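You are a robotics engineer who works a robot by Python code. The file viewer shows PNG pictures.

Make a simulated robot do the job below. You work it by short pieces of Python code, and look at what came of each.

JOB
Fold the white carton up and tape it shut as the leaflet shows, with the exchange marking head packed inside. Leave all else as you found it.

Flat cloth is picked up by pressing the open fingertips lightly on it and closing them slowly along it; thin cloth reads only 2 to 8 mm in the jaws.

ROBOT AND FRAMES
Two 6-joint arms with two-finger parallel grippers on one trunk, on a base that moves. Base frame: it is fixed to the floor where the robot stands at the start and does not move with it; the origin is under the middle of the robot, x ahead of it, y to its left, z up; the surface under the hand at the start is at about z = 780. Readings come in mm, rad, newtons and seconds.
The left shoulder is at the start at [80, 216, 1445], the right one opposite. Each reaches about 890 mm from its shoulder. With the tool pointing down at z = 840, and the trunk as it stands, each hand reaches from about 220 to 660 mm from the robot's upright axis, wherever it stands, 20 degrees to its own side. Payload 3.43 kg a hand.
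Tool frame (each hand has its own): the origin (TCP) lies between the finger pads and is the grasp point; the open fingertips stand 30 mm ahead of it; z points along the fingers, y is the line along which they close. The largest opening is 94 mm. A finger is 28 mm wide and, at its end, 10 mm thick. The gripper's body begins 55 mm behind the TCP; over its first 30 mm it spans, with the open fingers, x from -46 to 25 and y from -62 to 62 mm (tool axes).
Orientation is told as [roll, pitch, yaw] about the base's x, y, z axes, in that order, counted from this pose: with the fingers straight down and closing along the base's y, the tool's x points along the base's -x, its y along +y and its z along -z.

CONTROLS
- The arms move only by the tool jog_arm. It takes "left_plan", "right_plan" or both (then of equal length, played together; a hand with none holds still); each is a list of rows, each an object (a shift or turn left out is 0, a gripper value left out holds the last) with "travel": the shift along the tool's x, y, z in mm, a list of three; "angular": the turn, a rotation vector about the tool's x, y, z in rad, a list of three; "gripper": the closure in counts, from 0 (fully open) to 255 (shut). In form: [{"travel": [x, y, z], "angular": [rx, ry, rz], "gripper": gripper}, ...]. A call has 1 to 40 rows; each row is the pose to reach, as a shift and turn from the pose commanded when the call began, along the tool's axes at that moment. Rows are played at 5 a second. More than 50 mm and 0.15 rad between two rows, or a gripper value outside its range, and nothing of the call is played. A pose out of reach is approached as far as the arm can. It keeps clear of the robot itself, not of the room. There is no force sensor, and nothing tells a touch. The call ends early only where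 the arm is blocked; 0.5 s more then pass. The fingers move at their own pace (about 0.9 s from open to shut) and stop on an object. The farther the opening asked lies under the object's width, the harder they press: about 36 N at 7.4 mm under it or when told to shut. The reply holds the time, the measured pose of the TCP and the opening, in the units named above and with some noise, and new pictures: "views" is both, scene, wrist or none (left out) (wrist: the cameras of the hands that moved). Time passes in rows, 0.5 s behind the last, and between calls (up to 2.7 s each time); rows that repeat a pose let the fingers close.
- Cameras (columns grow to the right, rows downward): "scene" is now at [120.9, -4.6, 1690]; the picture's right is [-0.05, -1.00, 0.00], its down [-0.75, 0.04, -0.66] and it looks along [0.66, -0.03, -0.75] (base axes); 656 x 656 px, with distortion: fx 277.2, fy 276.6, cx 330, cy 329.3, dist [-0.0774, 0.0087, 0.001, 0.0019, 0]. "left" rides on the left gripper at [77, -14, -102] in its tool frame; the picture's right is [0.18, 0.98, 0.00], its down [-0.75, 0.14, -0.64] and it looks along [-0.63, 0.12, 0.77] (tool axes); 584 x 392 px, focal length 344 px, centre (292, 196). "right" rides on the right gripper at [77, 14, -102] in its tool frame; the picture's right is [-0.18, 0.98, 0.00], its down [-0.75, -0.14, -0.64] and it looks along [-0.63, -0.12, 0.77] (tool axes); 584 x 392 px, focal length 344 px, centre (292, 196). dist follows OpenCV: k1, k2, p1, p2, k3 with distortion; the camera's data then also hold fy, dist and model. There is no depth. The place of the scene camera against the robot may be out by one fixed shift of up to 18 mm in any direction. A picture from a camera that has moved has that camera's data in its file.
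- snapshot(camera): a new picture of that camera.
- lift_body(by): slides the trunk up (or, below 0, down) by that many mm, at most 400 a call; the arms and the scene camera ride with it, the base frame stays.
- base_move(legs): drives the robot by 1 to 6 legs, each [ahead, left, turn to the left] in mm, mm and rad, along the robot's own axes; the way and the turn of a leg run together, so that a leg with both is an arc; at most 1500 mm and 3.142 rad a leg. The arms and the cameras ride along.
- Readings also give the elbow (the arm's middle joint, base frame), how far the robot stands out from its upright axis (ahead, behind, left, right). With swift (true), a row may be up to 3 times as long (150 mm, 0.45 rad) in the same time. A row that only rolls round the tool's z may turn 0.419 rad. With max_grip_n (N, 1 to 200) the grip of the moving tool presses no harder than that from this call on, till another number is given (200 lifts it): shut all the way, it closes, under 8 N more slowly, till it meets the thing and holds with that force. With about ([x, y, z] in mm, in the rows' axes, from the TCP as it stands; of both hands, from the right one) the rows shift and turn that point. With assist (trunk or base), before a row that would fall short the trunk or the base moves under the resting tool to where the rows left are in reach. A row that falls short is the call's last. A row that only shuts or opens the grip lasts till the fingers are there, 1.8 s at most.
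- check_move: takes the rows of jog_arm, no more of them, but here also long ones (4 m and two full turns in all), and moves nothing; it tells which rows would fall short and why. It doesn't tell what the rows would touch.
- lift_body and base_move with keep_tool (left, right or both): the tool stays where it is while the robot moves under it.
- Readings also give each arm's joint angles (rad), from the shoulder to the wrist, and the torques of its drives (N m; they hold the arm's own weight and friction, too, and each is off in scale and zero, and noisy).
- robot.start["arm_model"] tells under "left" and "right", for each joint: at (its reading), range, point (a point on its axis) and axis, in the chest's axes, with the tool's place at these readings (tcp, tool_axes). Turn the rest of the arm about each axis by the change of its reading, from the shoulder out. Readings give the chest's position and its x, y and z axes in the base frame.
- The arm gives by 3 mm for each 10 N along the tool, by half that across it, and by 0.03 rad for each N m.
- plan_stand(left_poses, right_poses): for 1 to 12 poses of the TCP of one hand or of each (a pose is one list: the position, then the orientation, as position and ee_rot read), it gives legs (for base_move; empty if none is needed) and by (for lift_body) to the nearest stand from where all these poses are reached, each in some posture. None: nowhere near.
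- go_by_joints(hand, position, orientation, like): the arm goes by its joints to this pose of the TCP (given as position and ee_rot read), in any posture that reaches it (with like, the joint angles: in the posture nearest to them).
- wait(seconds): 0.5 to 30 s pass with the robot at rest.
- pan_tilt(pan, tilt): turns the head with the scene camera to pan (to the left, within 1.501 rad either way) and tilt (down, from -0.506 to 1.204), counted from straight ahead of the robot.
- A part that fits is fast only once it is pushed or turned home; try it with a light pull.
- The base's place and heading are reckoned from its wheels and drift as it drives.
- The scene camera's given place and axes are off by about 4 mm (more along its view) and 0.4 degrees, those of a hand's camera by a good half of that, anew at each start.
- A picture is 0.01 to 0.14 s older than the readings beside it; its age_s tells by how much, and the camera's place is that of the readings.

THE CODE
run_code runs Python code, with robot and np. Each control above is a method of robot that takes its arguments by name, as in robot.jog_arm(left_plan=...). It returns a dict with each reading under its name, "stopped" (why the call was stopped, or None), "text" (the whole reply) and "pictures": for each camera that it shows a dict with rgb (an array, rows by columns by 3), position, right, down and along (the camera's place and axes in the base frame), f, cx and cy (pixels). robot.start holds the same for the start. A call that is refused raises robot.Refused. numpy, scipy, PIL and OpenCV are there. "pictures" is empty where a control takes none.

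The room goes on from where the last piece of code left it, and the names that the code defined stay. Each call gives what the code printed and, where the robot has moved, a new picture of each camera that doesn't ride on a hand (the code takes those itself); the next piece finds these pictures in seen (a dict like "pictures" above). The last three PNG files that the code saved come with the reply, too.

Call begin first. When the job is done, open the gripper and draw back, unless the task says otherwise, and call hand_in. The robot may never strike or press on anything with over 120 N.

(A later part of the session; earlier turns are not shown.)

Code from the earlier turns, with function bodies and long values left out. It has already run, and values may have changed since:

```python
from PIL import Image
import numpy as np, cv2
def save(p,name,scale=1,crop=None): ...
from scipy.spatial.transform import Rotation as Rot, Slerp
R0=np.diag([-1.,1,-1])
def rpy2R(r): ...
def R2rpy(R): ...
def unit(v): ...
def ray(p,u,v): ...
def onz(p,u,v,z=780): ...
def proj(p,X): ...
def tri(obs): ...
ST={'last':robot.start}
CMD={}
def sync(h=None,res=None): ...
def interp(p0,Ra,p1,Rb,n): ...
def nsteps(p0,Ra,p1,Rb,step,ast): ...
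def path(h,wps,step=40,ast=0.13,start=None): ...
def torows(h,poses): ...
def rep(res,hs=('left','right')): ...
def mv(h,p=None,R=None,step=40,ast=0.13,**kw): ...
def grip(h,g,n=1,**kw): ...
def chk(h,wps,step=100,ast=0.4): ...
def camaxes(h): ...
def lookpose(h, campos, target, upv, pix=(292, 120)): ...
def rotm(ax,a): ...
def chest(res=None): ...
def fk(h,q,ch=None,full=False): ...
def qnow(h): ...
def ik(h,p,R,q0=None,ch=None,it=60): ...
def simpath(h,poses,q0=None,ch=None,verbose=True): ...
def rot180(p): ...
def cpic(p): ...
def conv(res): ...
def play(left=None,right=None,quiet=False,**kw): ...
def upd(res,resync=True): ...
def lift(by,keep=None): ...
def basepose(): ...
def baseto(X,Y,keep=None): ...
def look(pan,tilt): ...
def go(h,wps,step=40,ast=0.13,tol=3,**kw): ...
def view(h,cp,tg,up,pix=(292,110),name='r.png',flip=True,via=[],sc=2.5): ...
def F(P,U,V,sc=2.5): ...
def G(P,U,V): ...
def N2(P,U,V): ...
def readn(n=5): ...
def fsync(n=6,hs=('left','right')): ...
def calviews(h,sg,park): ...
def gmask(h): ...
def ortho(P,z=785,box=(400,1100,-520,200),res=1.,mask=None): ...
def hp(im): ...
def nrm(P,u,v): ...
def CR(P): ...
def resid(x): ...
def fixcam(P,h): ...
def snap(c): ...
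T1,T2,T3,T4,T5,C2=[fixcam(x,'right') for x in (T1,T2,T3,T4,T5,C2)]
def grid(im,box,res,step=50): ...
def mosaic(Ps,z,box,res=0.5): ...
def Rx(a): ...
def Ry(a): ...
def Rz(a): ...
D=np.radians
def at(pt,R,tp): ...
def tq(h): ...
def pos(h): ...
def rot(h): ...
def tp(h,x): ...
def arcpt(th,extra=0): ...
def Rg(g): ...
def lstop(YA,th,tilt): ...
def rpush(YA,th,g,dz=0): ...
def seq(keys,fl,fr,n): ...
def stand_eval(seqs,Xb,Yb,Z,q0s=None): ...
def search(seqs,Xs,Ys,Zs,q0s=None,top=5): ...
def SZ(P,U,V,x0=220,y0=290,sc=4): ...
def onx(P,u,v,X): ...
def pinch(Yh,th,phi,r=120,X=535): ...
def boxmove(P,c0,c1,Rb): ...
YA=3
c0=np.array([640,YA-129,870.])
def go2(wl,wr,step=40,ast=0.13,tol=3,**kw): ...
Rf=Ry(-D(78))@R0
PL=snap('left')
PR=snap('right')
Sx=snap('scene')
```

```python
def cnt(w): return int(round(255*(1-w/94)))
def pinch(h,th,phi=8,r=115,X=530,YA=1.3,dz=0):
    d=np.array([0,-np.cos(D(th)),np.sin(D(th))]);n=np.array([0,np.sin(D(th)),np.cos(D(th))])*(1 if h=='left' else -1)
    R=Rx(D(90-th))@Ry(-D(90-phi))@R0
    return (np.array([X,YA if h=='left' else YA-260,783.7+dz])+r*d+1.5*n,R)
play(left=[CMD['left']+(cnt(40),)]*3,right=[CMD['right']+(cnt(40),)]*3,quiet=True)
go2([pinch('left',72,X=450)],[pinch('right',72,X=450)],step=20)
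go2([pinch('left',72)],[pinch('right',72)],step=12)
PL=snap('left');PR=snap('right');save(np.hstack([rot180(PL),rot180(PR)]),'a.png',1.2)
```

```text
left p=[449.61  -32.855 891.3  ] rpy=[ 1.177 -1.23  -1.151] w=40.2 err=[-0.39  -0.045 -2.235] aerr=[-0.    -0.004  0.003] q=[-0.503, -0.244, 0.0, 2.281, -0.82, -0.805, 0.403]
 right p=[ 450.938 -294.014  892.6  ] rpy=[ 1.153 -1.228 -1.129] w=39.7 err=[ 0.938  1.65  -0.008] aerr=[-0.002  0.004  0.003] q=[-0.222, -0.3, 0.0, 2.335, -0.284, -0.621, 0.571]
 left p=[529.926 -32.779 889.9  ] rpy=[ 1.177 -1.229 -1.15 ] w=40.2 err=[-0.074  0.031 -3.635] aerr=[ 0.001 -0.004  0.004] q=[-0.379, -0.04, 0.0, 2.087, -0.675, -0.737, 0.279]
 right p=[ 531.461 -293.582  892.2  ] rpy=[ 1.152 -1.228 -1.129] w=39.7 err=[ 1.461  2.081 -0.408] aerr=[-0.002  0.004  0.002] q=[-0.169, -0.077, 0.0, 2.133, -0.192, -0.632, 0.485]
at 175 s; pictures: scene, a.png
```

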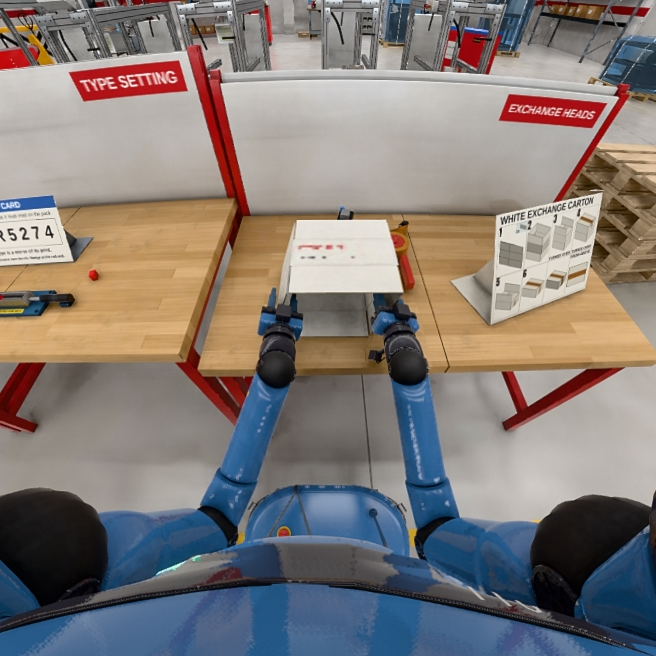

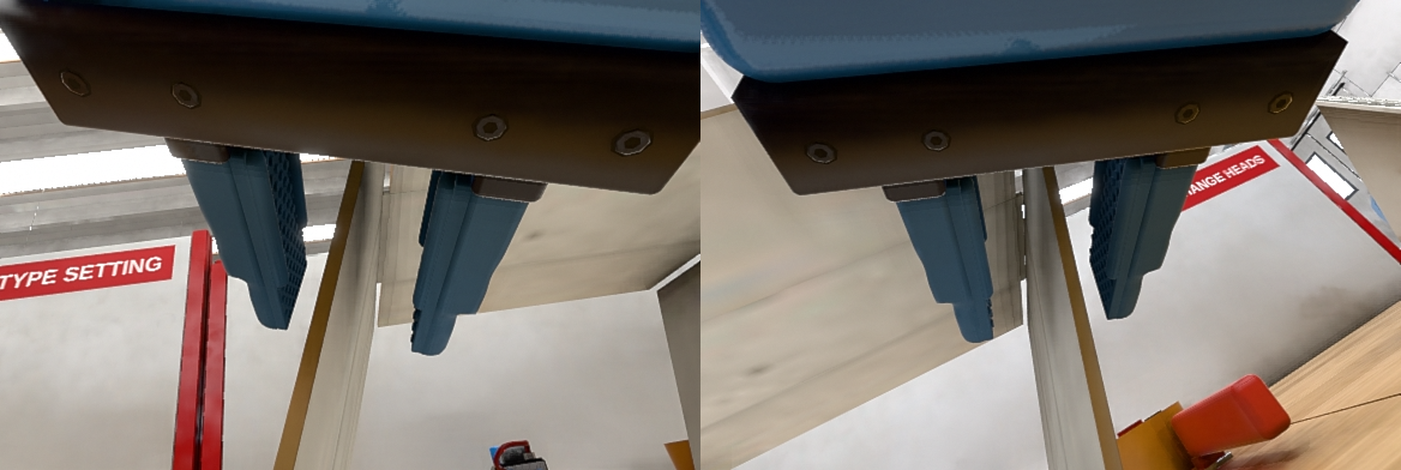

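```python
def trim(h,f=1.0,rotf=0.0):
    p,R=CMD[h];e=pos(h)-p;CMD[h]=(p+f*e,Rot.from_rotvec(rotf*Rot.from_matrix(rot(h)@R.T).as_rotvec()).as_matrix()@R)
trim('left',0.8);trim('right',0.8)
go2([pinch('left',72)],[pinch('right',72)],quiet=True)
def grip2(w,n=4,**kw): return play(left=[CMD['left']+(cnt(w),)]*n,right=[CMD['right']+(cnt(w),)]*n,**kw)
grip2(0,5,max_grip_n=25)
def bend(t0,t1,dz=3):
    ths=np.linspace(t0,t1,int(abs(t1-t0)/3)+2)
    L=[pinch('left',t,dz=dz) for t in ths];R_=[pinch('right',t,dz=dz) for t in ths]
    simpath('left',L);simpath('right',R_);play(left=L,right=R_)
bend(72,122);Sx=snap('scene');save(Sx,'a.png',4,(220,200,440,370))
bend(122,90);go2([pinch('left',90)],[pinch('right',90)],quiet=True)
grip2(40,4);robot.wait(seconds=2)
PL=snap('left');PR=snap('right');save(np.hstack([rot180(PL),rot180(PR)]),'b.png',1.2)
```

```text
left p=[530.729 -31.451 894.3  ] rpy=[ 1.177 -1.23  -1.15 ] w=6.8 err=[0.729 1.36  0.765] aerr=[-0.    -0.004  0.004] q=[-0.375, -0.037, 0.0, 2.093, -0.661, -0.744, 0.262]
 right p=[ 530.426 -294.635  891.8  ] rpy=[ 1.175 -1.229 -1.147] w=7.2 err=[ 0.426  1.029 -0.808] aerr=[ 0.    -0.003  0.005] q=[-0.162, -0.082, 0.0, 2.136, -0.178, -0.621, 0.476]
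left: n=18 worst=0.0 margin=0.40 jump=0.05 qend=[ 0.006 -0.114  2.129  0.13  -0.567  0.444]
right: n=18 worst=0.0 margin=0.42 jump=0.05 qend=[-0.515  0.016  1.995 -0.867 -0.794  0.205]
 left p=[528.765  64.932 884.3  ] rpy=[-1.358 -1.002  1.321] w=6.8 err=[-1.235  1.419  0.869] aerr=[ 0.004 -0.005  0.004] q=[0.005, -0.117, 0.0, 2.133, 0.126, -0.562, 0.445]
 right p=[ 530.305 -197.643  884.8  ] rpy=[-1.356 -0.999  1.316] w=7.2 err=[ 0.305  1.388 -0.22 ] aerr=[ 0.001 -0.003  0.001] q=[-0.513, 0.014, 0.0, 1.997, -0.866, -0.787, 0.206]
left: n=12 worst=0.0 margin=0.40 jump=0.05 qend=[-0.243 -0.064  2.154 -0.393 -0.703  0.343]
right: n=12 worst=0.0 margin=0.43 jump=0.04 qend=[-0.303 -0.042  2.131 -0.451 -0.715  0.393]
 left p=[529.413   4.132 902.5  ] rpy=[-0.031 -1.432  0.033] w=6.8 err=[-0.587  1.332  0.8  ] aerr=[-0.004 -0.001  0.002] q=[-0.244, -0.063, 0.0, 2.159, -0.4, -0.709, 0.353]
 right p=[ 529.463 -259.988  899.8  ] rpy=[-0.032 -1.432  0.033] w=7.2 err=[-0.537  0.212 -1.9  ] aerr=[-0.004 -0.001  0.001] q=[-0.304, -0.044, 0.0, 2.133, -0.45, -0.716, 0.387]
 left p=[529.912   5.133 900.   ] rpy=[ 0.026 -1.436 -0.023] w=40.2 err=[-0.088  2.333  1.3  ] aerr=[ 0.004 -0.005  0.003] q=[-0.244, -0.066, 0.0, 2.147, -0.412, -0.691, 0.356]
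 right p=[ 530.262 -259.387  898.5  ] rpy=[ 0.026 -1.435 -0.025] w=40.3 err=[ 0.262  0.813 -0.2  ] aerr=[ 0.004 -0.004  0.001] q=[-0.302, -0.047, 0.0, 2.124, -0.456, -0.702, 0.403]
at 189 s; pictures: scene, a.png, b.png
```

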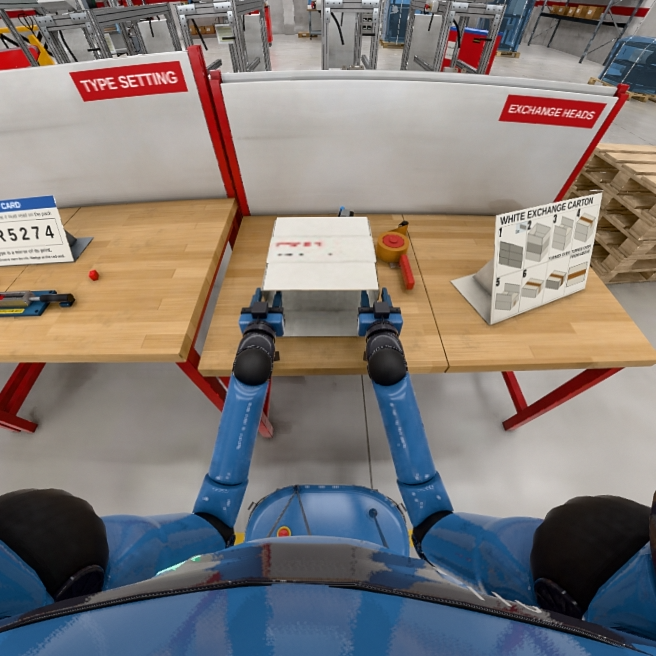

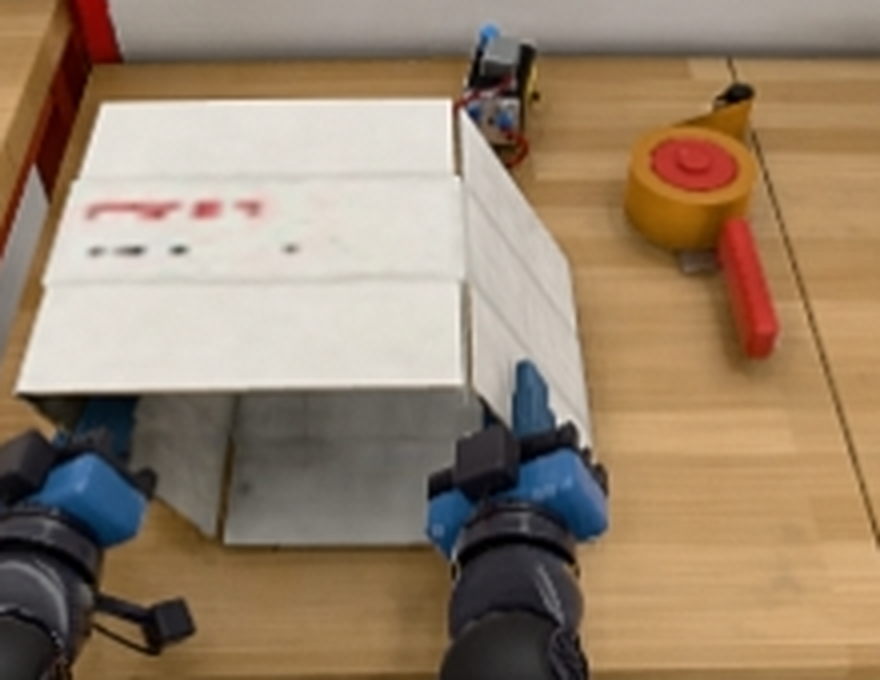

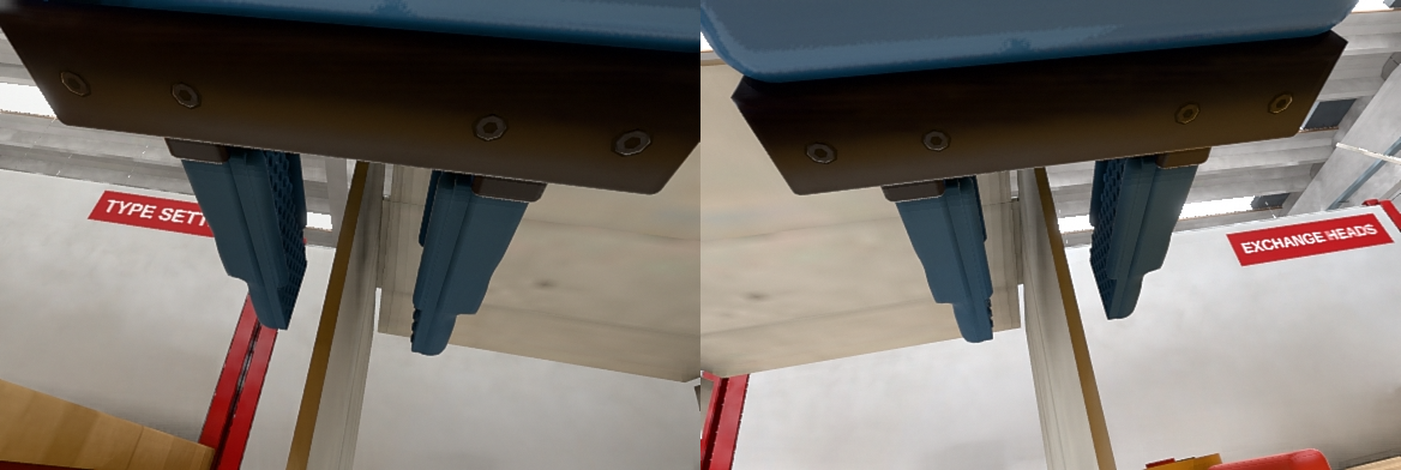

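```python
def H(P,U,V,off=0): return F(P,U-off,V,1.2)
for P,a,b,off in ((PL,(360,163),(294,468),0),(PR,(1040,169),(1102,468),700.8)):
    p1=onx(*H(P,*a,off),493);p2=onx(*H(P,*b,off),493);d=p1-p2;print(p1,p2,np.degrees(np.arctan2(d[2],-d[1])))
print(tri([H(PL,381,333),H(PR,775,369,700.8)]),onx(*H(PL,381,333),776.5),onx(*H(PR,1020,327,700.8),776.5))
```

```text
[493.      1.605 902.618] [493.      1.278 841.529] 90.30643122824479
[ 493.    -257.907  902.706] [ 493.    -256.934  835.093] 89.17578687940954
(array([850.502,  -1.691, 989.155]), [1.0744891261321288, 1.0744891261319547]) [776.5    -3.106 962.389] [ 776.5   -252.265  964.291]
at 189 s; pictures: none, as the robot has not moved
```

```python
for z in (822,825,828):
  print('handle',z,onz(*F(T4,778,503),z),onz(*F(T4,742,520),z),onz(*F(T4,813,520),z),onz(*F(T4,754,930),z),onz(*F(T4,858,930),z),'|',onz(*F(T5,1005,725),z),onz(*F(T5,1450,850),z),'|',onz(*F(T3,783,627),z),onz(*F(T3,797,975),z))
ROL=np.array([-185,-31,7.])
def gunR(psi,t):
    t=np.array(t,float);Z=np.array([0,0,1.]);ps=D(psi)
    a=-np.cos(ps)*Z-np.sin(ps)*t;b=-np.cos(ps)*t+np.sin(ps)*Z
    return np.stack([-a,b,np.cross(-a,b)],1)
def stroke(c,beta,ztop,psiB=58):
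    t=Rz(D(beta))@np.array([-1.,0,0]);c=np.array([c[0],c[1],0.]);Z=np.array([0,0,1.])
    ks=[(-144,-55,0),(-144,0,0),(-133,11,10),(-60,11,20),(0,11,30),(70,11,45),(133,11,psiB),(144,0,psiB),(144,-70,psiB),(160,-70,20)]
    return [at(c+s*t+Z*(ztop+z),gunR(ps,t),ROL) for s,z,ps in ks]
q0s={'right':[np.array([0,0.3,1.6,a,-1.5,b]) for a in (-1.5,0,1.5) for b in (-2,0,2)]}
for beta in (0,-25,25):
  for zt in (974,887):
    print('beta',beta,'ztop',zt)
    res=search({'right':stroke((640,-110),beta,zt)},(40,120),(-250,-130,-10),(1300,1400,1500),q0s,top=2)
    print(np.array(res[0][0][1]['right'][4])[[0,4,8]])
```

```text
handle 822 [ 795.1   -391.212  822.   ] [ 787.511 -379.85   822.   ] [ 787.187 -401.679  822.   ] [ 666.682 -381.679  822.   ] [ 666.637 -402.75   822.   ] | [ 792.306 -401.351  822.   ] [ 684.302 -398.541  822.   ] | [ 793.466 -392.168  822.   ] [ 713.192 -392.262  822.   ]
handle 825 [ 791.819 -391.04   825.   ] [ 784.355 -379.864  825.   ] [ 784.036 -401.335  825.   ] [ 665.508 -381.663  825.   ] [ 665.463 -402.388  825.   ] | [ 792.148 -397.259  825.   ] [ 686.109 -394.501  825.   ] | [ 792.116 -392.03   825.   ] [ 712.988 -392.123  825.   ]
handle 828 [ 788.539 -390.868  828.   ] [ 781.199 -379.878  828.   ] [ 780.885 -400.991  828.   ] [ 664.333 -381.647  828.   ] [ 664.29  -402.027  828.   ] | [ 791.989 -393.168  828.   ] [ 687.916 -390.461  828.   ] | [ 790.765 -391.892  828.   ] [ 712.783 -391.983  828.   ]
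beta 0 ztop 974
(120, -250, 1300) -0.92 {'right': (np.float64(0.0), np.float64(0.08), np.float64(0.89))}
(120, -250, 1400) -1.16 {'right': (np.float64(18.1), np.float64(0.33), np.float64(0.83))}
[[-0.236  0.935  0.717  1.552 -1.342  1.655]
 [-0.372  0.316  2.02   1.311 -1.31   1.847]
 [-0.748 -0.37   2.308  1.253 -0.888  1.04 ]]
beta 0 ztop 887
(120, -130, 1300) -0.99 {'right': (np.float64(0.0), np.float64(0.19), np.float64(1.42))}
(120, -250, 1300) -1.06 {'right': (np.float64(10.9), np.float64(0.29), np.float64(0.83))}
[[-0.045  0.924  0.462  1.578 -1.532  1.387]
 [-0.07   0.13   1.969  1.538 -1.515  1.576]
 [-0.158 -0.554  2.143  1.568 -1.418  0.577]]
beta -25 ztop 974
(40, -250, 1300) 0.32 {'right': (np.float64(0.0), np.float64(0.4), np.float64(0.42))}
(120, -250, 1300) 0.26 {'right': (np.float64(0.0), np.float64(0.26), np.float64(0.42))}
[[-0.157  0.774  1.029  1.419 -1.001  1.848]
 [-0.481  0.353  1.961  0.853 -0.95   2.031]
 [-1.027 -0.028  2.004  0.281 -0.421  1.872]]
beta -25 ztop 887
(40, -250, 1300) 0.07 {'right': (np.float64(0.0), np.float64(0.58), np.float64(0.17))}
(120, -130, 1300) 0.0 {'right': (np.float64(0.0), np.float64(0.22), np.float64(0.1))}
[[-0.157  0.783  0.738  1.604 -0.984  1.512]
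 [-0.481  0.238  1.823  1.024 -0.799  1.765]
 [-1.027 -0.064  1.767  0.713 -0.174  1.424]]
beta 25 ztop 974
(40, -130, 1300) -1.3 {'right': (np.float64(129.9), np.float64(0.0), np.float64(1.87))}
(40, -250, 1300) -1.44 {'right': (np.float64(148.1), np.float64(0.15), np.float64(1.7))}
[[-0.155  1.083  0.515  1.57  -1.876  1.594]
 [-0.035  0.676  1.396  1.775 -1.925  1.585]
 [ 0.213  0.051  1.914  1.858 -2.007  1.043]]
beta 25 ztop 887
(40, -250, 1300) -1.78 {'right': (np.float64(176.2), np.float64(0.13), np.float64(1.7))}
(120, -250, 1300) -1.9 {'right': (np.float64(103.1), np.float64(0.16), np.float64(1.62))}
[[-0.304  1.029  0.435  1.54  -1.702  1.46 ]
 [-0.248  0.657  1.148  1.617 -1.76   1.286]
 [-0.129 -0.002  1.7    1.612 -1.881  0.692]]
at 189 s; pictures: none, as the robot has not moved
```

```python
c0=np.array([634.5,1.3-130,873.7])
PIN={h:pinch(h,90) for h in ('left','right')}
def boxpath(keys,n=6,PIN=PIN,c0=c0):
    out={'left':[],'right':[]}
    for k0,k1 in zip(keys[:-1],keys[1:]):
        for t in np.arange(1,n+1)/n:
            k=np.array(k0,float)*(1-t)+np.array(k1,float)*t
            for h in out: out[h].append(boxmove(PIN[h],c0,k[:3],Rz(D(k[4]))@Ry(D(k[3]))))
    return out
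for Xb in (-53,40,100):
 for yaw in (-90,90):
  dx=Xb+53;ch=(np.array([Xb,-135,1505.]),Rz(-0.013))
  keys=[(634.5+dx,-128.7,873.7+336+5,0,0),(600+dx/2,-128.7,1090,40,0),(600,-125,980,70,0),(620,-120,940,90,0),(630,-110,940,90,yaw/2),(640,-100,940,90,yaw),(640,-100,923,90,yaw)]
  bp=boxpath(keys,8);print(Xb,yaw)
  for h in bp:
    w=simpath(h,bp[h],qnow(h),ch);print('   q5',np.array(w[3])[::6,4],'elbow min',np.array(w[3])[:,2].min())
```

```text
-53 -90
left: n=48 worst=149.5 margin=0.27 jump=0.28 qend=[-0.291  1.023  0.439 -0.108 -1.473 -1.262]
   q5 [-0.824 -1.451 -1.7   -1.722 -1.566 -1.565 -1.524 -1.486] elbow min 0.43943747068500866
right: n=48 worst=1278.7 margin=0.00 jump=3.38 qend=[-0.4    0.495  1.282 -2.862  1.723 -1.16 ]
   q5 [-0.834 -1.448 -1.689 -1.696 -1.338  1.8    1.816  1.754] elbow min 0.03491
-53 90
left: n=48 worst=1300.7 margin=0.00 jump=3.29 qend=[-0.243  0.409  1.418 -2.862  1.79  -1.282]
   q5 [-0.824 -1.451 -1.7   -1.722 -1.436  1.844  1.871  1.82 ] elbow min 0.21789468243325388
right: n=48 worst=183.7 margin=0.08 jump=0.48 qend=[-0.4    1.183  0.118 -0.107 -1.31  -1.163]
   q5 [-0.834 -1.448 -1.689 -1.696 -1.397 -1.396 -1.359 -1.323] elbow min 0.11750292306221277
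40 -90
left: n=48 worst=64.0 margin=0.09 jump=0.27 qend=[-0.332  0.987  0.435 -0.12  -1.457 -1.213]
   q5 [-0.827 -1.482 -1.791 -1.906 -1.849 -1.492 -1.508 -1.471] elbow min 0.31390537775946414
right: n=48 worst=0.0 margin=0.03 jump=0.14 qend=[-0.481  0.252  1.646  0.129 -1.833  2.077]
   q5 [-0.837 -1.482 -1.785 -1.892 -1.888 -1.977 -1.934 -1.864] elbow min 1.0812793019337184
40 90
left: n=48 worst=1.5 margin=0.00 jump=0.14 qend=[-0.303  0.164  1.765  0.14  -1.883  1.932]
   q5 [-0.827 -1.482 -1.791 -1.906 -1.915 -2.007 -1.978 -1.915] elbow min 1.1445606134062003
right: n=48 worst=98.0 margin=0.03 jump=0.34 qend=[-0.449  1.173  0.069 -0.115 -1.283 -1.104]
   q5 [-0.837 -1.482 -1.785 -1.892 -1.815 -1.357 -1.33  -1.296] elbow min 0.06861043816777973
100 -90
left: n=48 worst=7.4 margin=0.00 jump=0.14 qend=[-0.364  1.143  0.039 -0.136 -1.231 -1.146]
   q5 [-0.828 -1.496 -1.831 -1.981 -1.984 -1.788 -1.523 -1.33 ] elbow min 0.03863715300380438
right: n=48 worst=20.2 margin=0.00 jump=0.14 qend=[-0.551  0.111  1.833  0.125 -1.87   2.151]
   q5 [-0.839 -1.498 -1.828 -1.97  -2.006 -2.007 -1.976 -1.902] elbow min 1.4004050101112357
100 90
left: n=48 worst=33.1 margin=0.00 jump=0.14 qend=[-0.356  0.013  1.949  0.138 -1.909  1.989]
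   q5 [-0.828 -1.496 -1.831 -1.981 -2.007 -2.007 -2.007 -1.943] elbow min 1.4502127548589239
right: n=48 worst=43.2 margin=0.02 jump=0.23 qend=[-0.487  0.976  0.435 -0.117 -1.467 -1.083]
   q5 [-0.839 -1.498 -1.828 -1.97  -1.962 -1.725 -1.513 -1.481] elbow min 0.2933314124954865
at 189 s; pictures: none, as the robot has not moved
```

```python
rs=[]
for Z in (1505,):
 for dX in (490,510,530,550,570):
  for dY in (-80,-40,0,40,80):
   for yaw in (-90,90,78):
    ch=(np.array([0,0,Z*1.]),np.eye(3));sc=9
    for h in PIN:
        ps=[boxmove(PIN[h],c0,np.array([dX,dY,z]),Rz(D(y))@Ry(D(90))) for y,z in ((yaw/2,930),(yaw*.75,930),(yaw,930),(yaw,922))]
        w=simpath(h,ps,np.array([-0.3,0.5,1.3,0,-1.7,0]),ch,False);sc=min(sc,w[1]-w[0]*0.01,min(q[2] for q in w[3])-0.5)
    rs.append((round(sc,2),Z,dX,dY,yaw))
print(sorted(rs)[::-1][:14])
```

```text
[(np.float64(0.03), 1505, 530, 80, -90), (np.float64(0.03), 1505, 530, -80, 90), (np.float64(0.02), 1505, 530, -80, 78), (np.float64(0.01), 1505, 510, 80, -90), (np.float64(0.01), 1505, 510, -80, 90), (np.float64(0.01), 1505, 510, -80, 78), (np.float64(0.0), 1505, 490, 80, -90), (np.float64(0.0), 1505, 490, -80, 90), (np.float64(-0.01), 1505, 550, 0, 90), (np.float64(-0.01), 1505, 550, 0, -90), (np.float64(-0.04), 1505, 570, -40, 78), (np.float64(-0.04), 1505, 490, -80, 78), (np.float64(-0.06), 1505, 510, 40, -90), (np.float64(-0.06), 1505, 510, -40, 90)]
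at 189 s; pictures: none, as the robot has not moved
```

```python
grip2(0,5,max_grip_n=30)
go2([pinch('left',90,dz=15)],[pinch('right',90,dz=15)],step=8,quiet=True)
before={h:CMD[h] for h in CMD};z0=ST['last']['chest position'][2]
lift(335);dz=ST['last']['chest position'][2]-z0
for h in CMD:
    print(h,CMD[h][0]-before[h][0]-[0,0,dz]);CMD[h]=((CMD[h][0]+before[h][0]+[0,0,dz])/2,before[h][1])
keys=[(634.5,-128.7,873.7+15+dz,0,0),(600,-128.7,1090,40,0),(590,-125,985,70,0),(590,-120,945,90,0)]
bp=boxpath(keys,12)
for h in bp: simpath(h,bp[h])
play(left=bp['left'][:18],right=bp['right'][:18])
```

```text
left p=[530.008   5.105 900.5  ] rpy=[ 0.026 -1.434 -0.023] w=6.9 err=[0.008 2.305 1.8  ] aerr=[ 0.004 -0.003  0.003] q=[-0.244, -0.066, 0.0, 2.149, -0.408, -0.693, 0.353]
 right p=[ 530.166 -259.359  898.2  ] rpy=[ 0.028 -1.435 -0.024] w=7.2 err=[ 0.166  0.841 -0.5  ] aerr=[ 0.004 -0.004  0.004] q=[-0.302, -0.049, 0.0, 2.126, -0.454, -0.7, 0.401]
chest [ -52.018 -134.109 1501.7  ] heading -0.012999999999999956
left [0.153 1.013 1.7  ]
right [-0.562  0.844  0.8  ]
left: n=36 worst=0.0 margin=0.22 jump=0.12 qend=[-0.102  0.871  0.678  0.016 -1.687  0.113]
right: n=36 worst=0.0 margin=0.24 jump=0.14 qend=[-0.169  0.927  0.566  0.022 -1.631  0.159]
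 left p=[ 555.972    5.574 1139.1  ] rpy=[ 0.004 -0.475 -0.002] w=6.9 err=[0.432 0.924 1.659] aerr=[ 0.004 -0.004 -0.   ] q=[-0.164, 0.342, 0.0, 1.829, -0.082, -1.702, 0.143]
 right p=[ 556.498 -259.414 1139.   ] rpy=[ 0.    -0.473 -0.   ] w=7.2 err=[ 0.958 -1.064  1.559] aerr=[ 0.    -0.002 -0.   ] q=[-0.218, 0.36, 0.0, 1.801, -0.096, -1.695, 0.175]
at 201 s; pictures: scene
```

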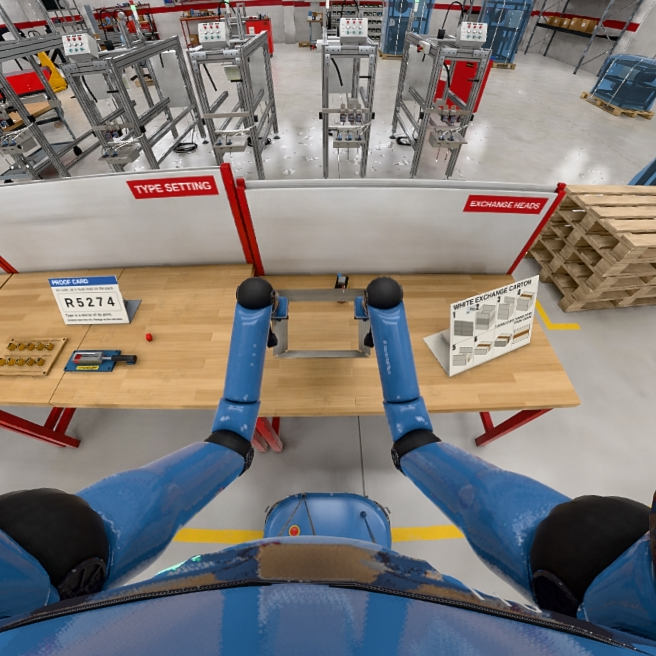

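```python
play(left=bp['left'][18:],right=bp['right'][18:],quiet=True)
def ride(fn):
    # base or trunk move with the hands riding along; keeps the commanded poses consistent
    old=dict(CMD);cp,cR=chest();fn();cp2,cR2=chest()
    a=np.arctan2(cR2[1,0],cR2[0,0])-np.arctan2(cR[1,0],cR[0,0])
    for h in old:
        p=cp2+Rz(a)@(old[h][0]-cp);CMD[h]=((p+CMD[h][0])/2,Rz(a)@old[h][1])
ride(lambda:baseto(0,-120));rep(ST['last'])
dzz=922.9-945
go2([(CMD['left'][0]+[0,0,dzz+5],None)],[(CMD['right'][0]+[0,0,dzz+5],None)],step=6)
print(tq('left'),tq('right'))
for i in range(3):
    go2([(CMD['left'][0]+[0,0,-2],None)],[(CMD['right'][0]+[0,0,-2],None)],quiet=True);print(pos('left'),pos('right'),tq('left'),tq('right'))
save(snap('scene'),'a.png',4,(220,260,450,440))
```

```text
chest [   2.199 -119.57  1501.7  ] heading -0.006999999999999951
 left p=[ 670.359   27.192 1050.7  ] rpy=[ 0.     0.139 -0.   ] w=6.9 err=[0.686 0.368 0.6  ] aerr=[ 0.    -0.001 -0.001] q=[-0.101, 0.869, 0.0, 0.688, 0.014, -1.693, 0.112]
 right p=[ 670.669 -237.107 1050.3  ] rpy=[0.002 0.141 0.   ] w=7.2 err=[ 0.745 -0.282  0.4  ] aerr=[ 0.002  0.001 -0.001] q=[-0.169, 0.927, 0.0, 0.569, 0.024, -1.635, 0.159]
 left p=[ 669.503   26.4   1034.5  ] rpy=[0.002 0.139 0.001] w=6.9 err=[-0.169 -0.425  1.5  ] aerr=[ 0.002 -0.001 -0.   ] q=[-0.101, 0.887, 0.0, 0.6, 0.012, -1.625, 0.112]
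 right p=[ 669.801 -237.584 1033.   ] rpy=[-0.     0.141  0.   ] w=7.2 err=[-0.122 -0.759  0.2  ] aerr=[-0.     0.001 -0.001] q=[-0.169, 0.993, 0.0, 0.379, 0.023, -1.511, 0.157]
[ 0.91 22.57  6.94  0.1  -0.01 -0.05] [-0.18 22.28  5.91  0.15 -0.28 -0.01]
[ 669.856   25.464 1033.1  ] [ 670.229 -237.188 1032.5  ] [ 0.51 22.71  6.49  0.12  0.   -0.09] [-0.1  21.07  5.57  0.28 -0.19 -0.07]
[ 668.426   28.067 1030.8  ] [ 669.935 -235.332 1033.   ] [-1.09 22.18  5.91  0.53  0.03 -0.04] [-0.04 18.93  5.29  0.03 -0.3   0.02]
[ 668.59    27.915 1030.4  ] [ 669.991 -235.14  1033.   ] [-1.25 21.67  5.51  0.85  0.19 -0.04] [ 0.24 17.55  3.77  0.01 -0.09 -0.01]
at 212 s; pictures: scene, a.png
```

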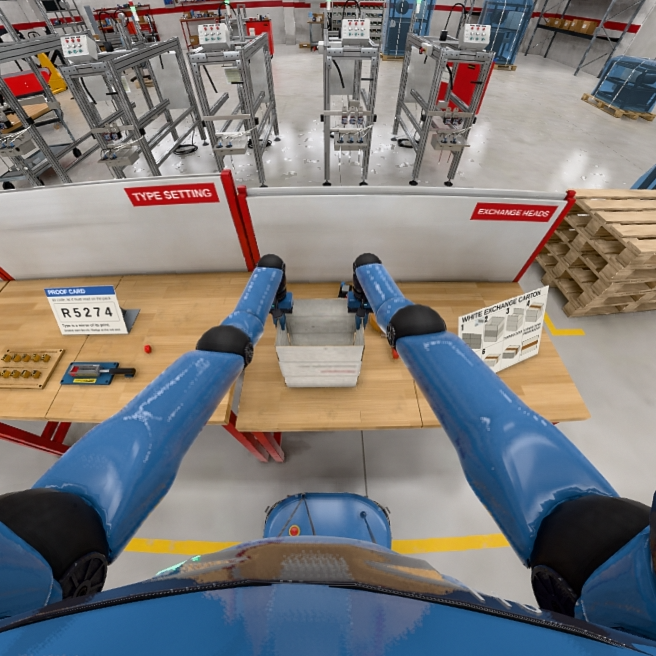

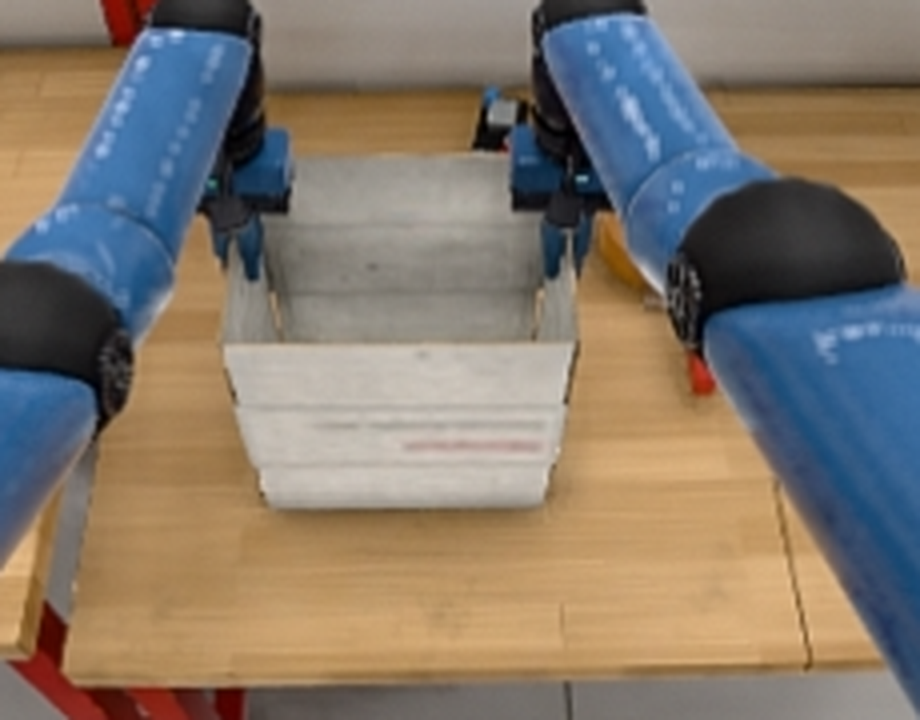

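```python
go2([(CMD['left'][0]+[0,0,4],None)],[(CMD['right'][0]+[0,0,4],None)],quiet=True)
grip2(40,4,quiet=True)
Rt=rpy2R([0,-0.25,0])
go2([(CMD['left'][0]+[0,0,45],rpy2R([0,0,0])),([640,27,1125],Rt),([560,120,1140],rpy2R([0,-0.5,0]))],[(CMD['right'][0]+[0,0,45],rpy2R([0,0,0])),([640,-237,1125],Rt),([560,-330,1140],rpy2R([0,-0.5,0]))],step=15)
ride(lambda:baseto(90,-105))
Sx=snap('scene');save(Sx,'a.png',4,(220,260,450,440))
```

```text
left p=[ 559.384  120.804 1141.2  ] rpy=[-0.003 -0.503 -0.004] w=40.0 err=[-0.616  0.804  1.2  ] aerr=[-0.003 -0.003 -0.005] q=[0.08, 0.195, 0.0, 2.042, 0.038, -1.737, -0.059]
 right p=[ 560.878 -329.943 1142.3  ] rpy=[ 0.001 -0.498 -0.003] w=39.8 err=[0.878 0.057 2.3  ] aerr=[ 0.001  0.002 -0.003] q=[-0.026, 0.206, 0.0, 2.028, -0.009, -1.735, 0.016]
chest [  84.764 -105.673 1503.   ] heading -0.009999999999999953
at 220 s; pictures: scene, a.png
```

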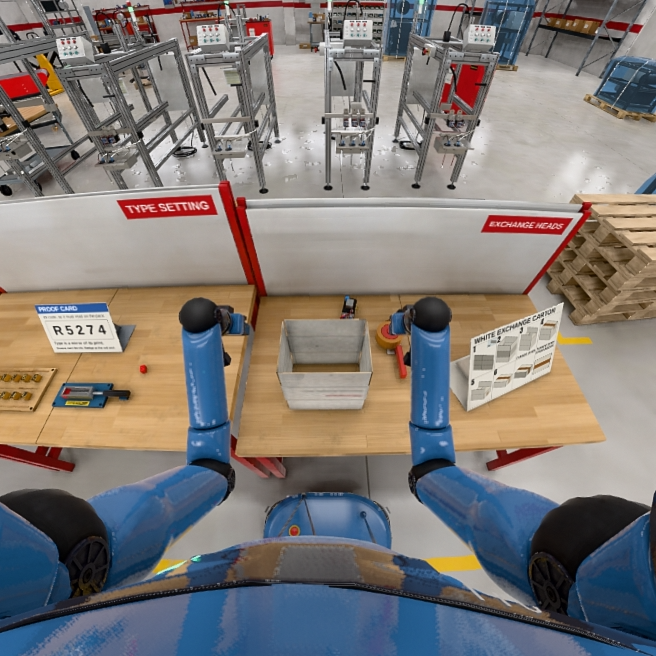

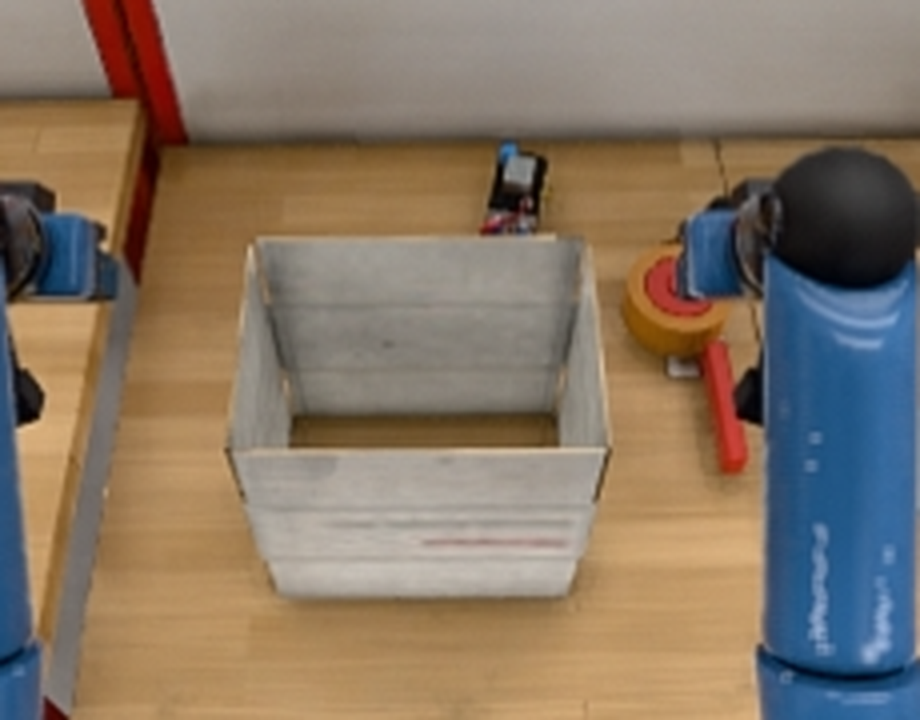

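```python
LI,WI,TK,HL,HS,FL=260.,180.,3.,103.,97.,90.
def boxedges(c,yaw,zmid,up=(0,0,0,0),low=(0,0,0,0),skew=0):
    # e1 = long axis; flap order: short +e1, short -e1, long +e2, long -e2 ; angles folded inwards in degrees
    e1=Rz(yaw)@[1,0,0];e2=Rz(yaw+skew)@[0,1,0];Z=np.array([0,0,1.]);c=np.array([c[0],c[1],zmid]);E=[]
    for k,(n,t,hn,ht,hh) in enumerate(((e1,e2,LI/2,WI/2,HS/2),(-e1,e2,LI/2,WI/2,HS/2),(e2,e1,WI/2,LI/2,HL/2),(-e2,e1,WI/2,LI/2,HL/2))):
        o=c+n*(hn+TK);E.append([o+t*ht+Z*hh,o-t*ht+Z*hh,o-t*ht-Z*hh,o+t*ht-Z*hh])
        for sg,an in ((1,up),(-1,low)):
            if an is None: continue
            a=D(an[k]);d=sg*Z*np.cos(a)-n*np.sin(a);m=n*np.cos(a)+sg*Z*np.sin(a);o2=c+n*hn+sg*Z*hh+m*TK;w=ht-3
            E.append([o2+t*w,o2-t*w,o2-t*w+d*FL,o2+t*w+d*FL])
    return E
def overlay(P,E,name=None,crop=None,sc=4,pts=[],flip=False):
    h,w=P['rgb'].shape[:2];crop=crop or (0,0,w,h)
    im=np.array(Image.fromarray(P['rgb']).crop(crop).resize((int((crop[2]-crop[0])*sc),int((crop[3]-crop[1])*sc)),Image.LANCZOS))
    for q in E:
        q=np.array(q)
        for i in range(len(q)):
            s_=np.linspace(q[i],q[(i+1)%len(q)],8)
            if ((s_-P['position'])@P['along']).min()<20: continue
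            uv=(proj(P,s_)-crop[:2])*sc;cv2.polylines(im,[np.round(uv*8).astype(np.int32)],False,(0,255,0),1,cv2.LINE_AA,3)
    for x in pts:
        uv=(proj(P,x)[0]-crop[:2])*sc;cv2.drawMarker(im,tuple(int(v) for v in uv),(255,0,255),0,12)
    if flip: im=np.rot90(im,2).copy()
    if name: Image.fromarray(im).save(name)
    return im
for uv in ((256,238),(582,239),(233,450),(604,449)): print(onz(*SZ(Sx,*uv,220,260),1064))
for uv in ((280,597),(568,597),(292,416),(555,415)): print(onz(*SZ(Sx,*uv,220,260),781))
PL=view('left',[520,60,1230],[640,-110,1000],[0,0,-1],name='b.png',pix=(292,110),sc=2)
```

```text
[ 733.561   21.565 1064.   ]
[ 730.414 -230.813 1064.   ]
[ 550.703   21.547 1064.   ]
[ 549.47  -230.332 1064.   ]
[549.507  22.449 781.   ]
[ 547.532 -233.446  781.   ]
[732.688  23.42  781.   ]
[ 731.716 -234.697  781.   ]
tcp [ 579.512  -24.892 1153.969] [ 0.053 -0.279 -1.148]
left: n=9 worst=42.5 margin=0.00 jump=0.09 qend=[-0.216  0.265  2.049  0.218 -2.007 -0.785]
Traceback (most recent call last):
  File "code46", line 29, in <module>
    PL=view('left',[520,60,1230],[640,-110,1000],[0,0,-1],name='b.png',pix=(292,110),sc=2)
  File "code12", line 9, in view
    go(h,via+[(p,R)]);P=snap(h);save(rot180(P) if flip else P,name,sc);return P
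    ~~^^^^^^^^^^^^^^^
  File "code12", line 5, in go
    simpath(h,pp);raise RuntimeError('not reachable')
                  ^^^^^^^^^^^^^^^^^^^^^^^^^^^^^^^^^^^
RuntimeError: not reachable
at 220 s; pictures: none, as the robot has not moved
```

```python
BC=np.array([641.,-105.]);ZH=970.7
RLs=Rz(D(-90))@R0;RRs=Rz(D(90))@R0
def shortpose(h,al,gap=0,X=None,c=None,zh=None,r0=76,r1=52):
    c=BC if c is None else c;zh=ZH if zh is None else zh
    sg=1 if h=='left' else -1;R=RLs if h=='left' else RRs;inn=np.array([0,-sg,0.]);Z=np.array([0,0,1.]);a=D(al)
    hinge=np.array([X or c[0],c[1]+sg*130,zh]);d=inn*np.sin(a)+Z*np.cos(a);m=-inn*np.cos(a)+Z*np.sin(a)
    if al<=90: return at(hinge+d*(60+(r0+4-60)*al/90)+m*(3+gap),R,[-14,0,30])
    return at(hinge+d*r1+m*(3+gap),R,[14,0,30])
grip2(0,4,quiet=True)
go2([([620,150,1090],Rz(D(-90))@Rx(0)@R0),shortpose('left',0,12)],[([620,-360,1090],RRs),shortpose('right',0,12)],step=25,tol=200) if False else None
Rl1=Ry(-0.2)@RLs;Rr1=Ry(-0.2)@RRs
go2([([640,130,1090],Rl1),shortpose('left',0,12)],[([640,-340,1090],Rr1),shortpose('right',0,12)],step=25)
PL=snap('left');PR=snap('right');save(np.hstack([rot180(PL),rot180(PR)]),'b.png',1.2)
als=np.r_[np.arange(0,91,5),np.arange(95,116,5)]
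for h in ('left','right'): simpath(h,[shortpose(h,a) for a in als])
```

```text
left p=[ 645.213   54.604 1059.5  ] rpy=[ 0.001 -0.003 -1.576] w=0.6 err=[ 4.213  0.604 -1.2  ] aerr=[-0.003 -0.001 -0.005] q=[-0.106, 0.384, 0.0, 1.573, 0.003, -1.957, -1.459]
 right p=[ 642.639 -265.094 1059.2  ] rpy=[0.002 0.001 1.57 ] w=0.0 err=[ 1.639 -1.094 -1.5  ] aerr=[-0.001  0.002 -0.001] q=[-0.129, 0.394, 0.0, 1.553, -0.002, -1.95, -1.449]
left: n=24 worst=0.0 margin=0.05 jump=0.03 qend=[-0.293  0.404  1.29  -0.    -1.694 -1.268]
right: n=24 worst=0.0 margin=0.05 jump=0.02 qend=[-0.31   0.417  1.271 -0.    -1.687 -1.27 ]
at 227 s; pictures: scene, b.png
```

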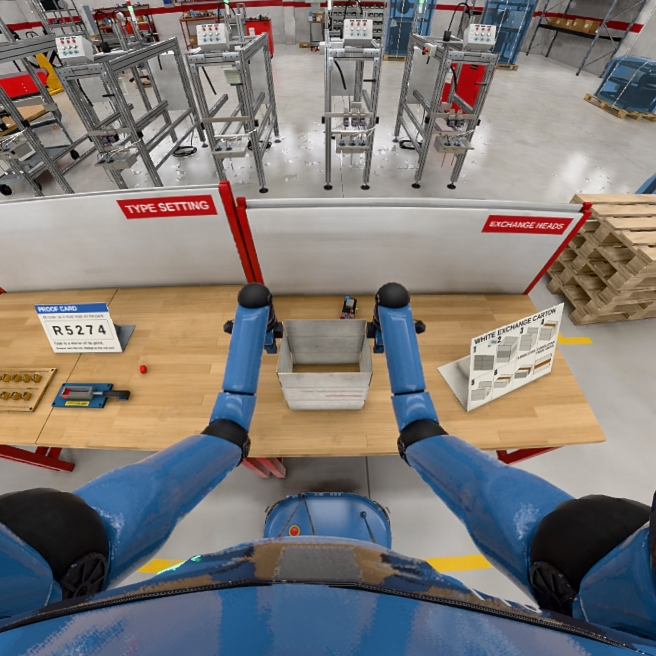

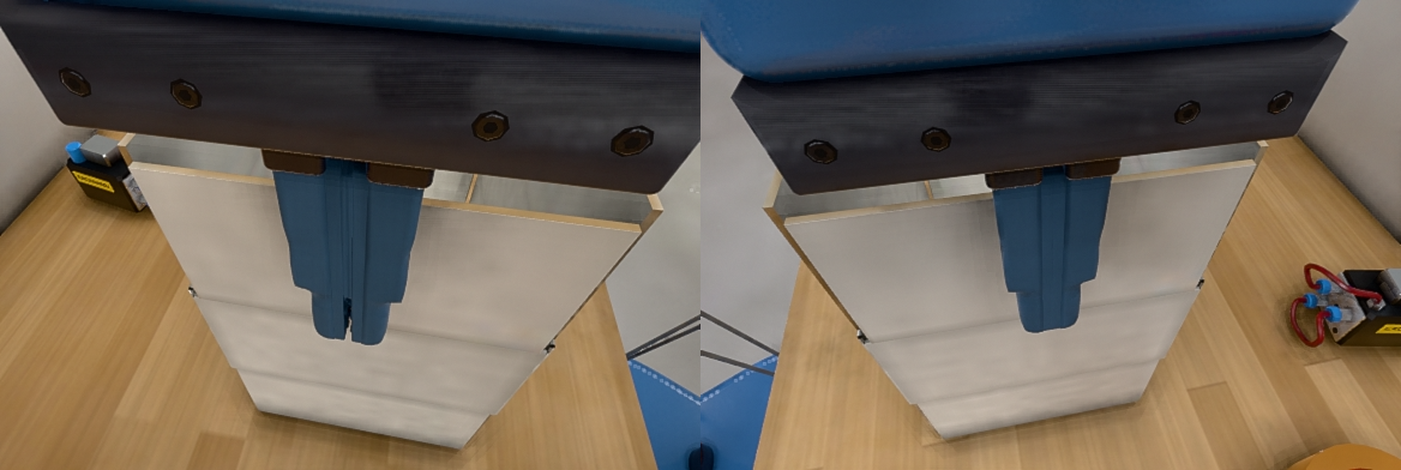

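```python
trim('left',0.8);trim('right',0.8)
E=boxedges(BC,D(90-0.4),922.2)
save(np.hstack([overlay(PL,E,crop=(0,0,584,290),sc=1.5,flip=True),overlay(PR,E,crop=(0,0,584,290),sc=1.5,flip=True)]),'a.png')
```

```text
at 227 s; pictures: a.png
```

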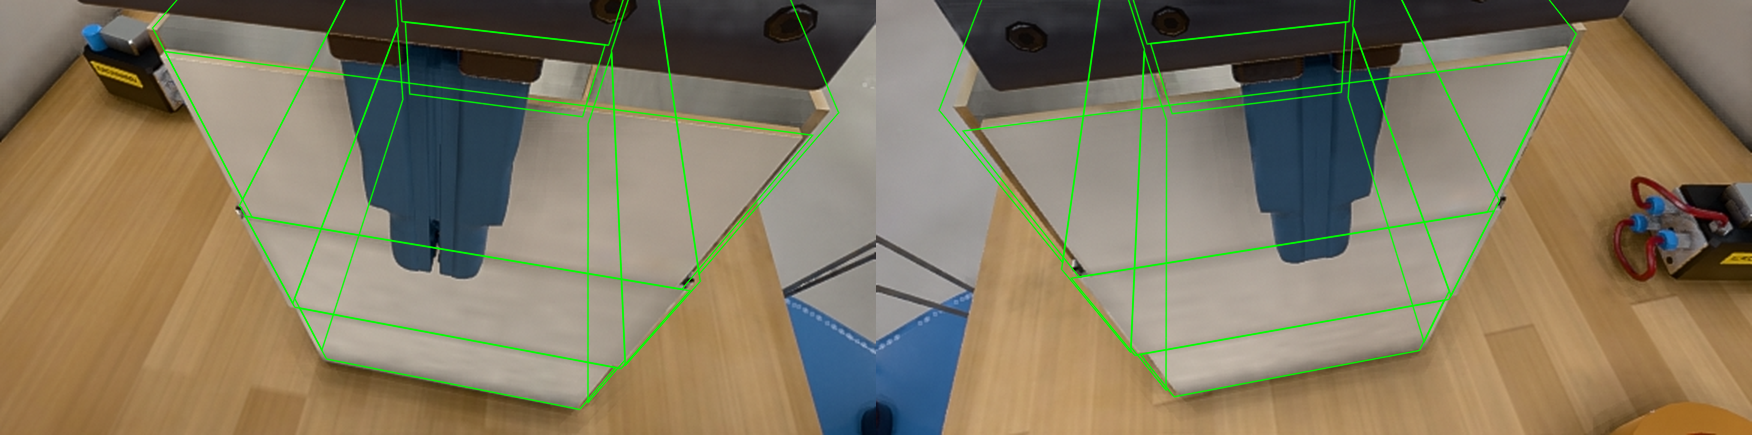

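```python
BC=np.array([642.5,-105.])
def fold_short(als,gap=0,**k):
    return play(left=[shortpose('left',a,gap,**k) for a in als],right=[shortpose('right',a,gap,**k) for a in als])
go2([shortpose('left',0,3)],[shortpose('right',0,3)],step=5,quiet=True)
t0=(tq('left'),tq('right'))
fold_short(np.arange(0,61,4));print(tq('left')-t0[0],tq('right')-t0[1])
Sx=snap('scene');overlay(Sx,boxedges(BC,D(90),922.2,(60,60,0,0)),'a.png',(240,290,410,430),5)
PL=snap('left');PR=snap('right');save(np.hstack([rot180(PL),rot180(PR)]),'b.png',1.2)
```

```text
left p=[ 641.062  -21.983 1041.1  ] rpy=[ 0.002  0.    -1.578] w=0.6 err=[-1.438  1.026  1.135] aerr=[-0.    -0.002 -0.007] q=[-0.264, 0.408, 0.0, 1.477, 0.0, -1.883, -1.302]
 right p=[ 644.12  -186.585 1040.9  ] rpy=[0.002 0.009 1.567] w=0.0 err=[1.62  0.407 0.935] aerr=[-0.009  0.002 -0.004] q=[-0.284, 0.428, 0.0, 1.443, -0.005, -1.873, -1.295]
[-2.31  0.94 -0.84  0.69  0.41  0.14] [-1.77  0.05 -0.69  0.86  0.47 -0.01]
at 231 s; pictures: scene, a.png, b.png
```

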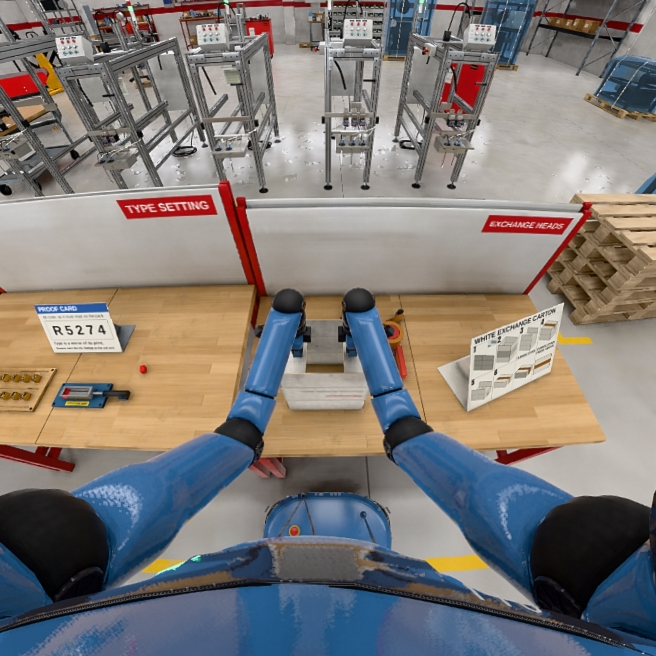

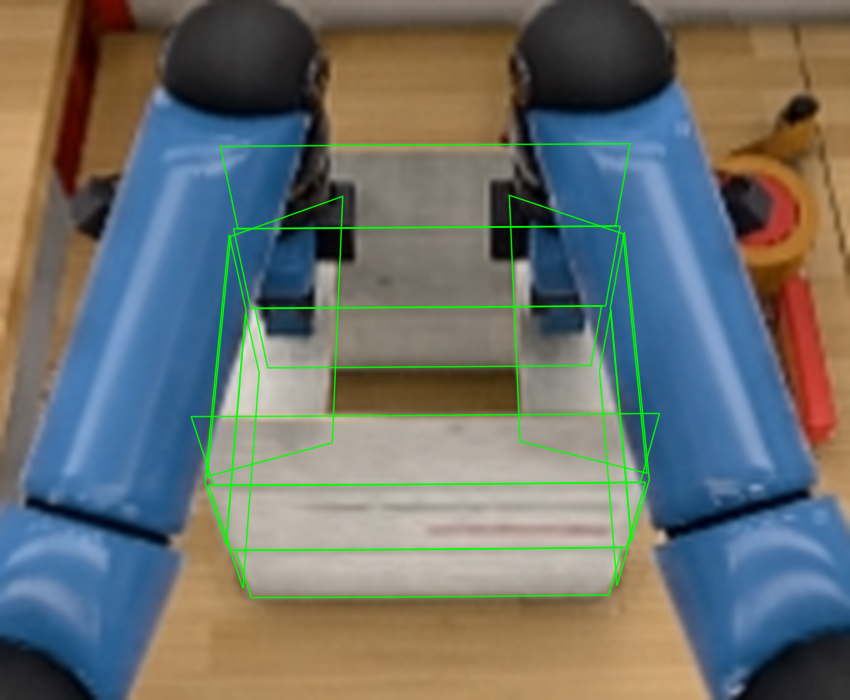

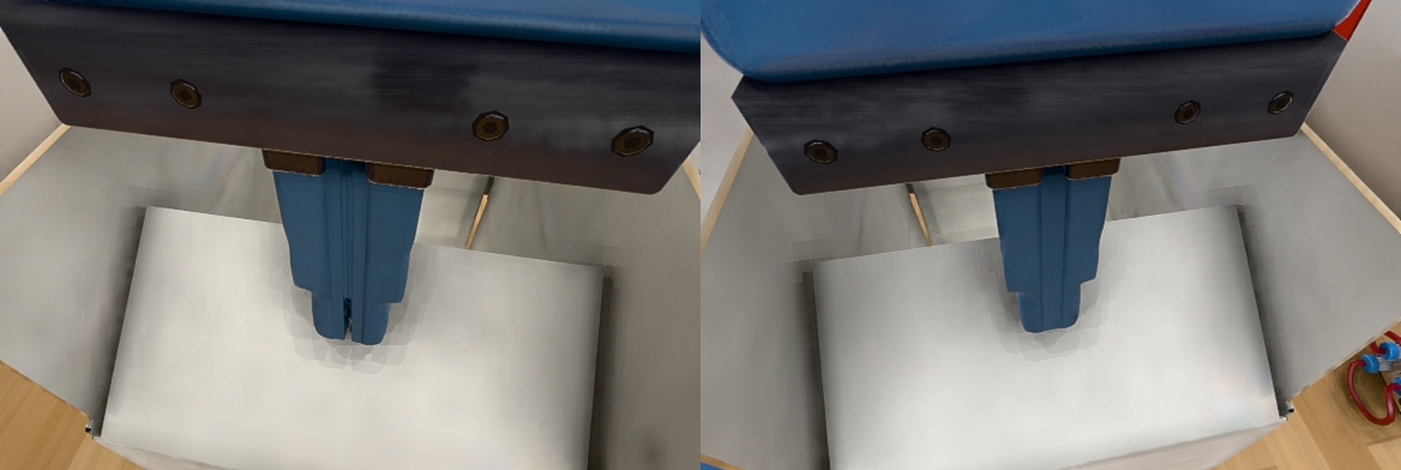

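```python
fold_short(np.r_[np.arange(64,91,4),90,np.arange(94,116,3)]);print(tq('left')-t0[0],tq('right')-t0[1])
PL0=snap('left')
robot.wait(seconds=1)
go2([(CMD['left'][0]+[0,10,45],None),(CMD['left'][0]+[0,50,100],None)],[(CMD['right'][0]+[0,-10,45],None),(CMD['right'][0]+[0,-50,100],None)],step=10)
PL=snap('left');PR=snap('right');E=boxedges(BC,D(90),922.2,(85,85,0,0),None)
save(np.hstack([overlay(PL,E,crop=(0,0,584,290),sc=1.5,flip=True),overlay(PR,E,crop=(0,0,584,290),sc=1.5,flip=True)]),'a.png')
```

```text
left p=[641.187 -39.099 984.3  ] rpy=[ 0.003 -0.005 -1.579] w=0.6 err=[-1.313 -1.703  2.857] aerr=[-0.005 -0.003 -0.008] q=[-0.293, 0.401, 0.0, 1.302, 0.005, -1.7, -1.274]
 right p=[ 644.053 -171.777  983.4  ] rpy=[0.    0.001 1.572] w=0.0 err=[1.553 0.828 1.957] aerr=[-0.001 -0.     0.001] q=[-0.314, 0.424, 0.0, 1.265, 0.0, -1.689, -1.265]
[ 0.54 -1.87 -1.73 -0.6  -0.19  0.11] [ 0.83 -2.4  -0.93 -0.51 -0.14  0.03]
 left p=[ 640.383   11.853 1081.9  ] rpy=[ 0.001 -0.003 -1.575] w=0.6 err=[-2.117 -0.752  0.457] aerr=[-0.003 -0.001 -0.004] q=[-0.192, 0.414, 0.0, 1.599, 0.003, -2.011, -1.374]
 right p=[ 643.804 -221.693 1080.9  ] rpy=[0.001 0.001 1.568] w=0.0 err=[ 1.304  0.911 -0.543] aerr=[-0.001  0.001 -0.003] q=[-0.215, 0.431, 0.0, 1.567, -0.002, -2.0, -1.365]
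at 238 s; pictures: scene, a.png
```

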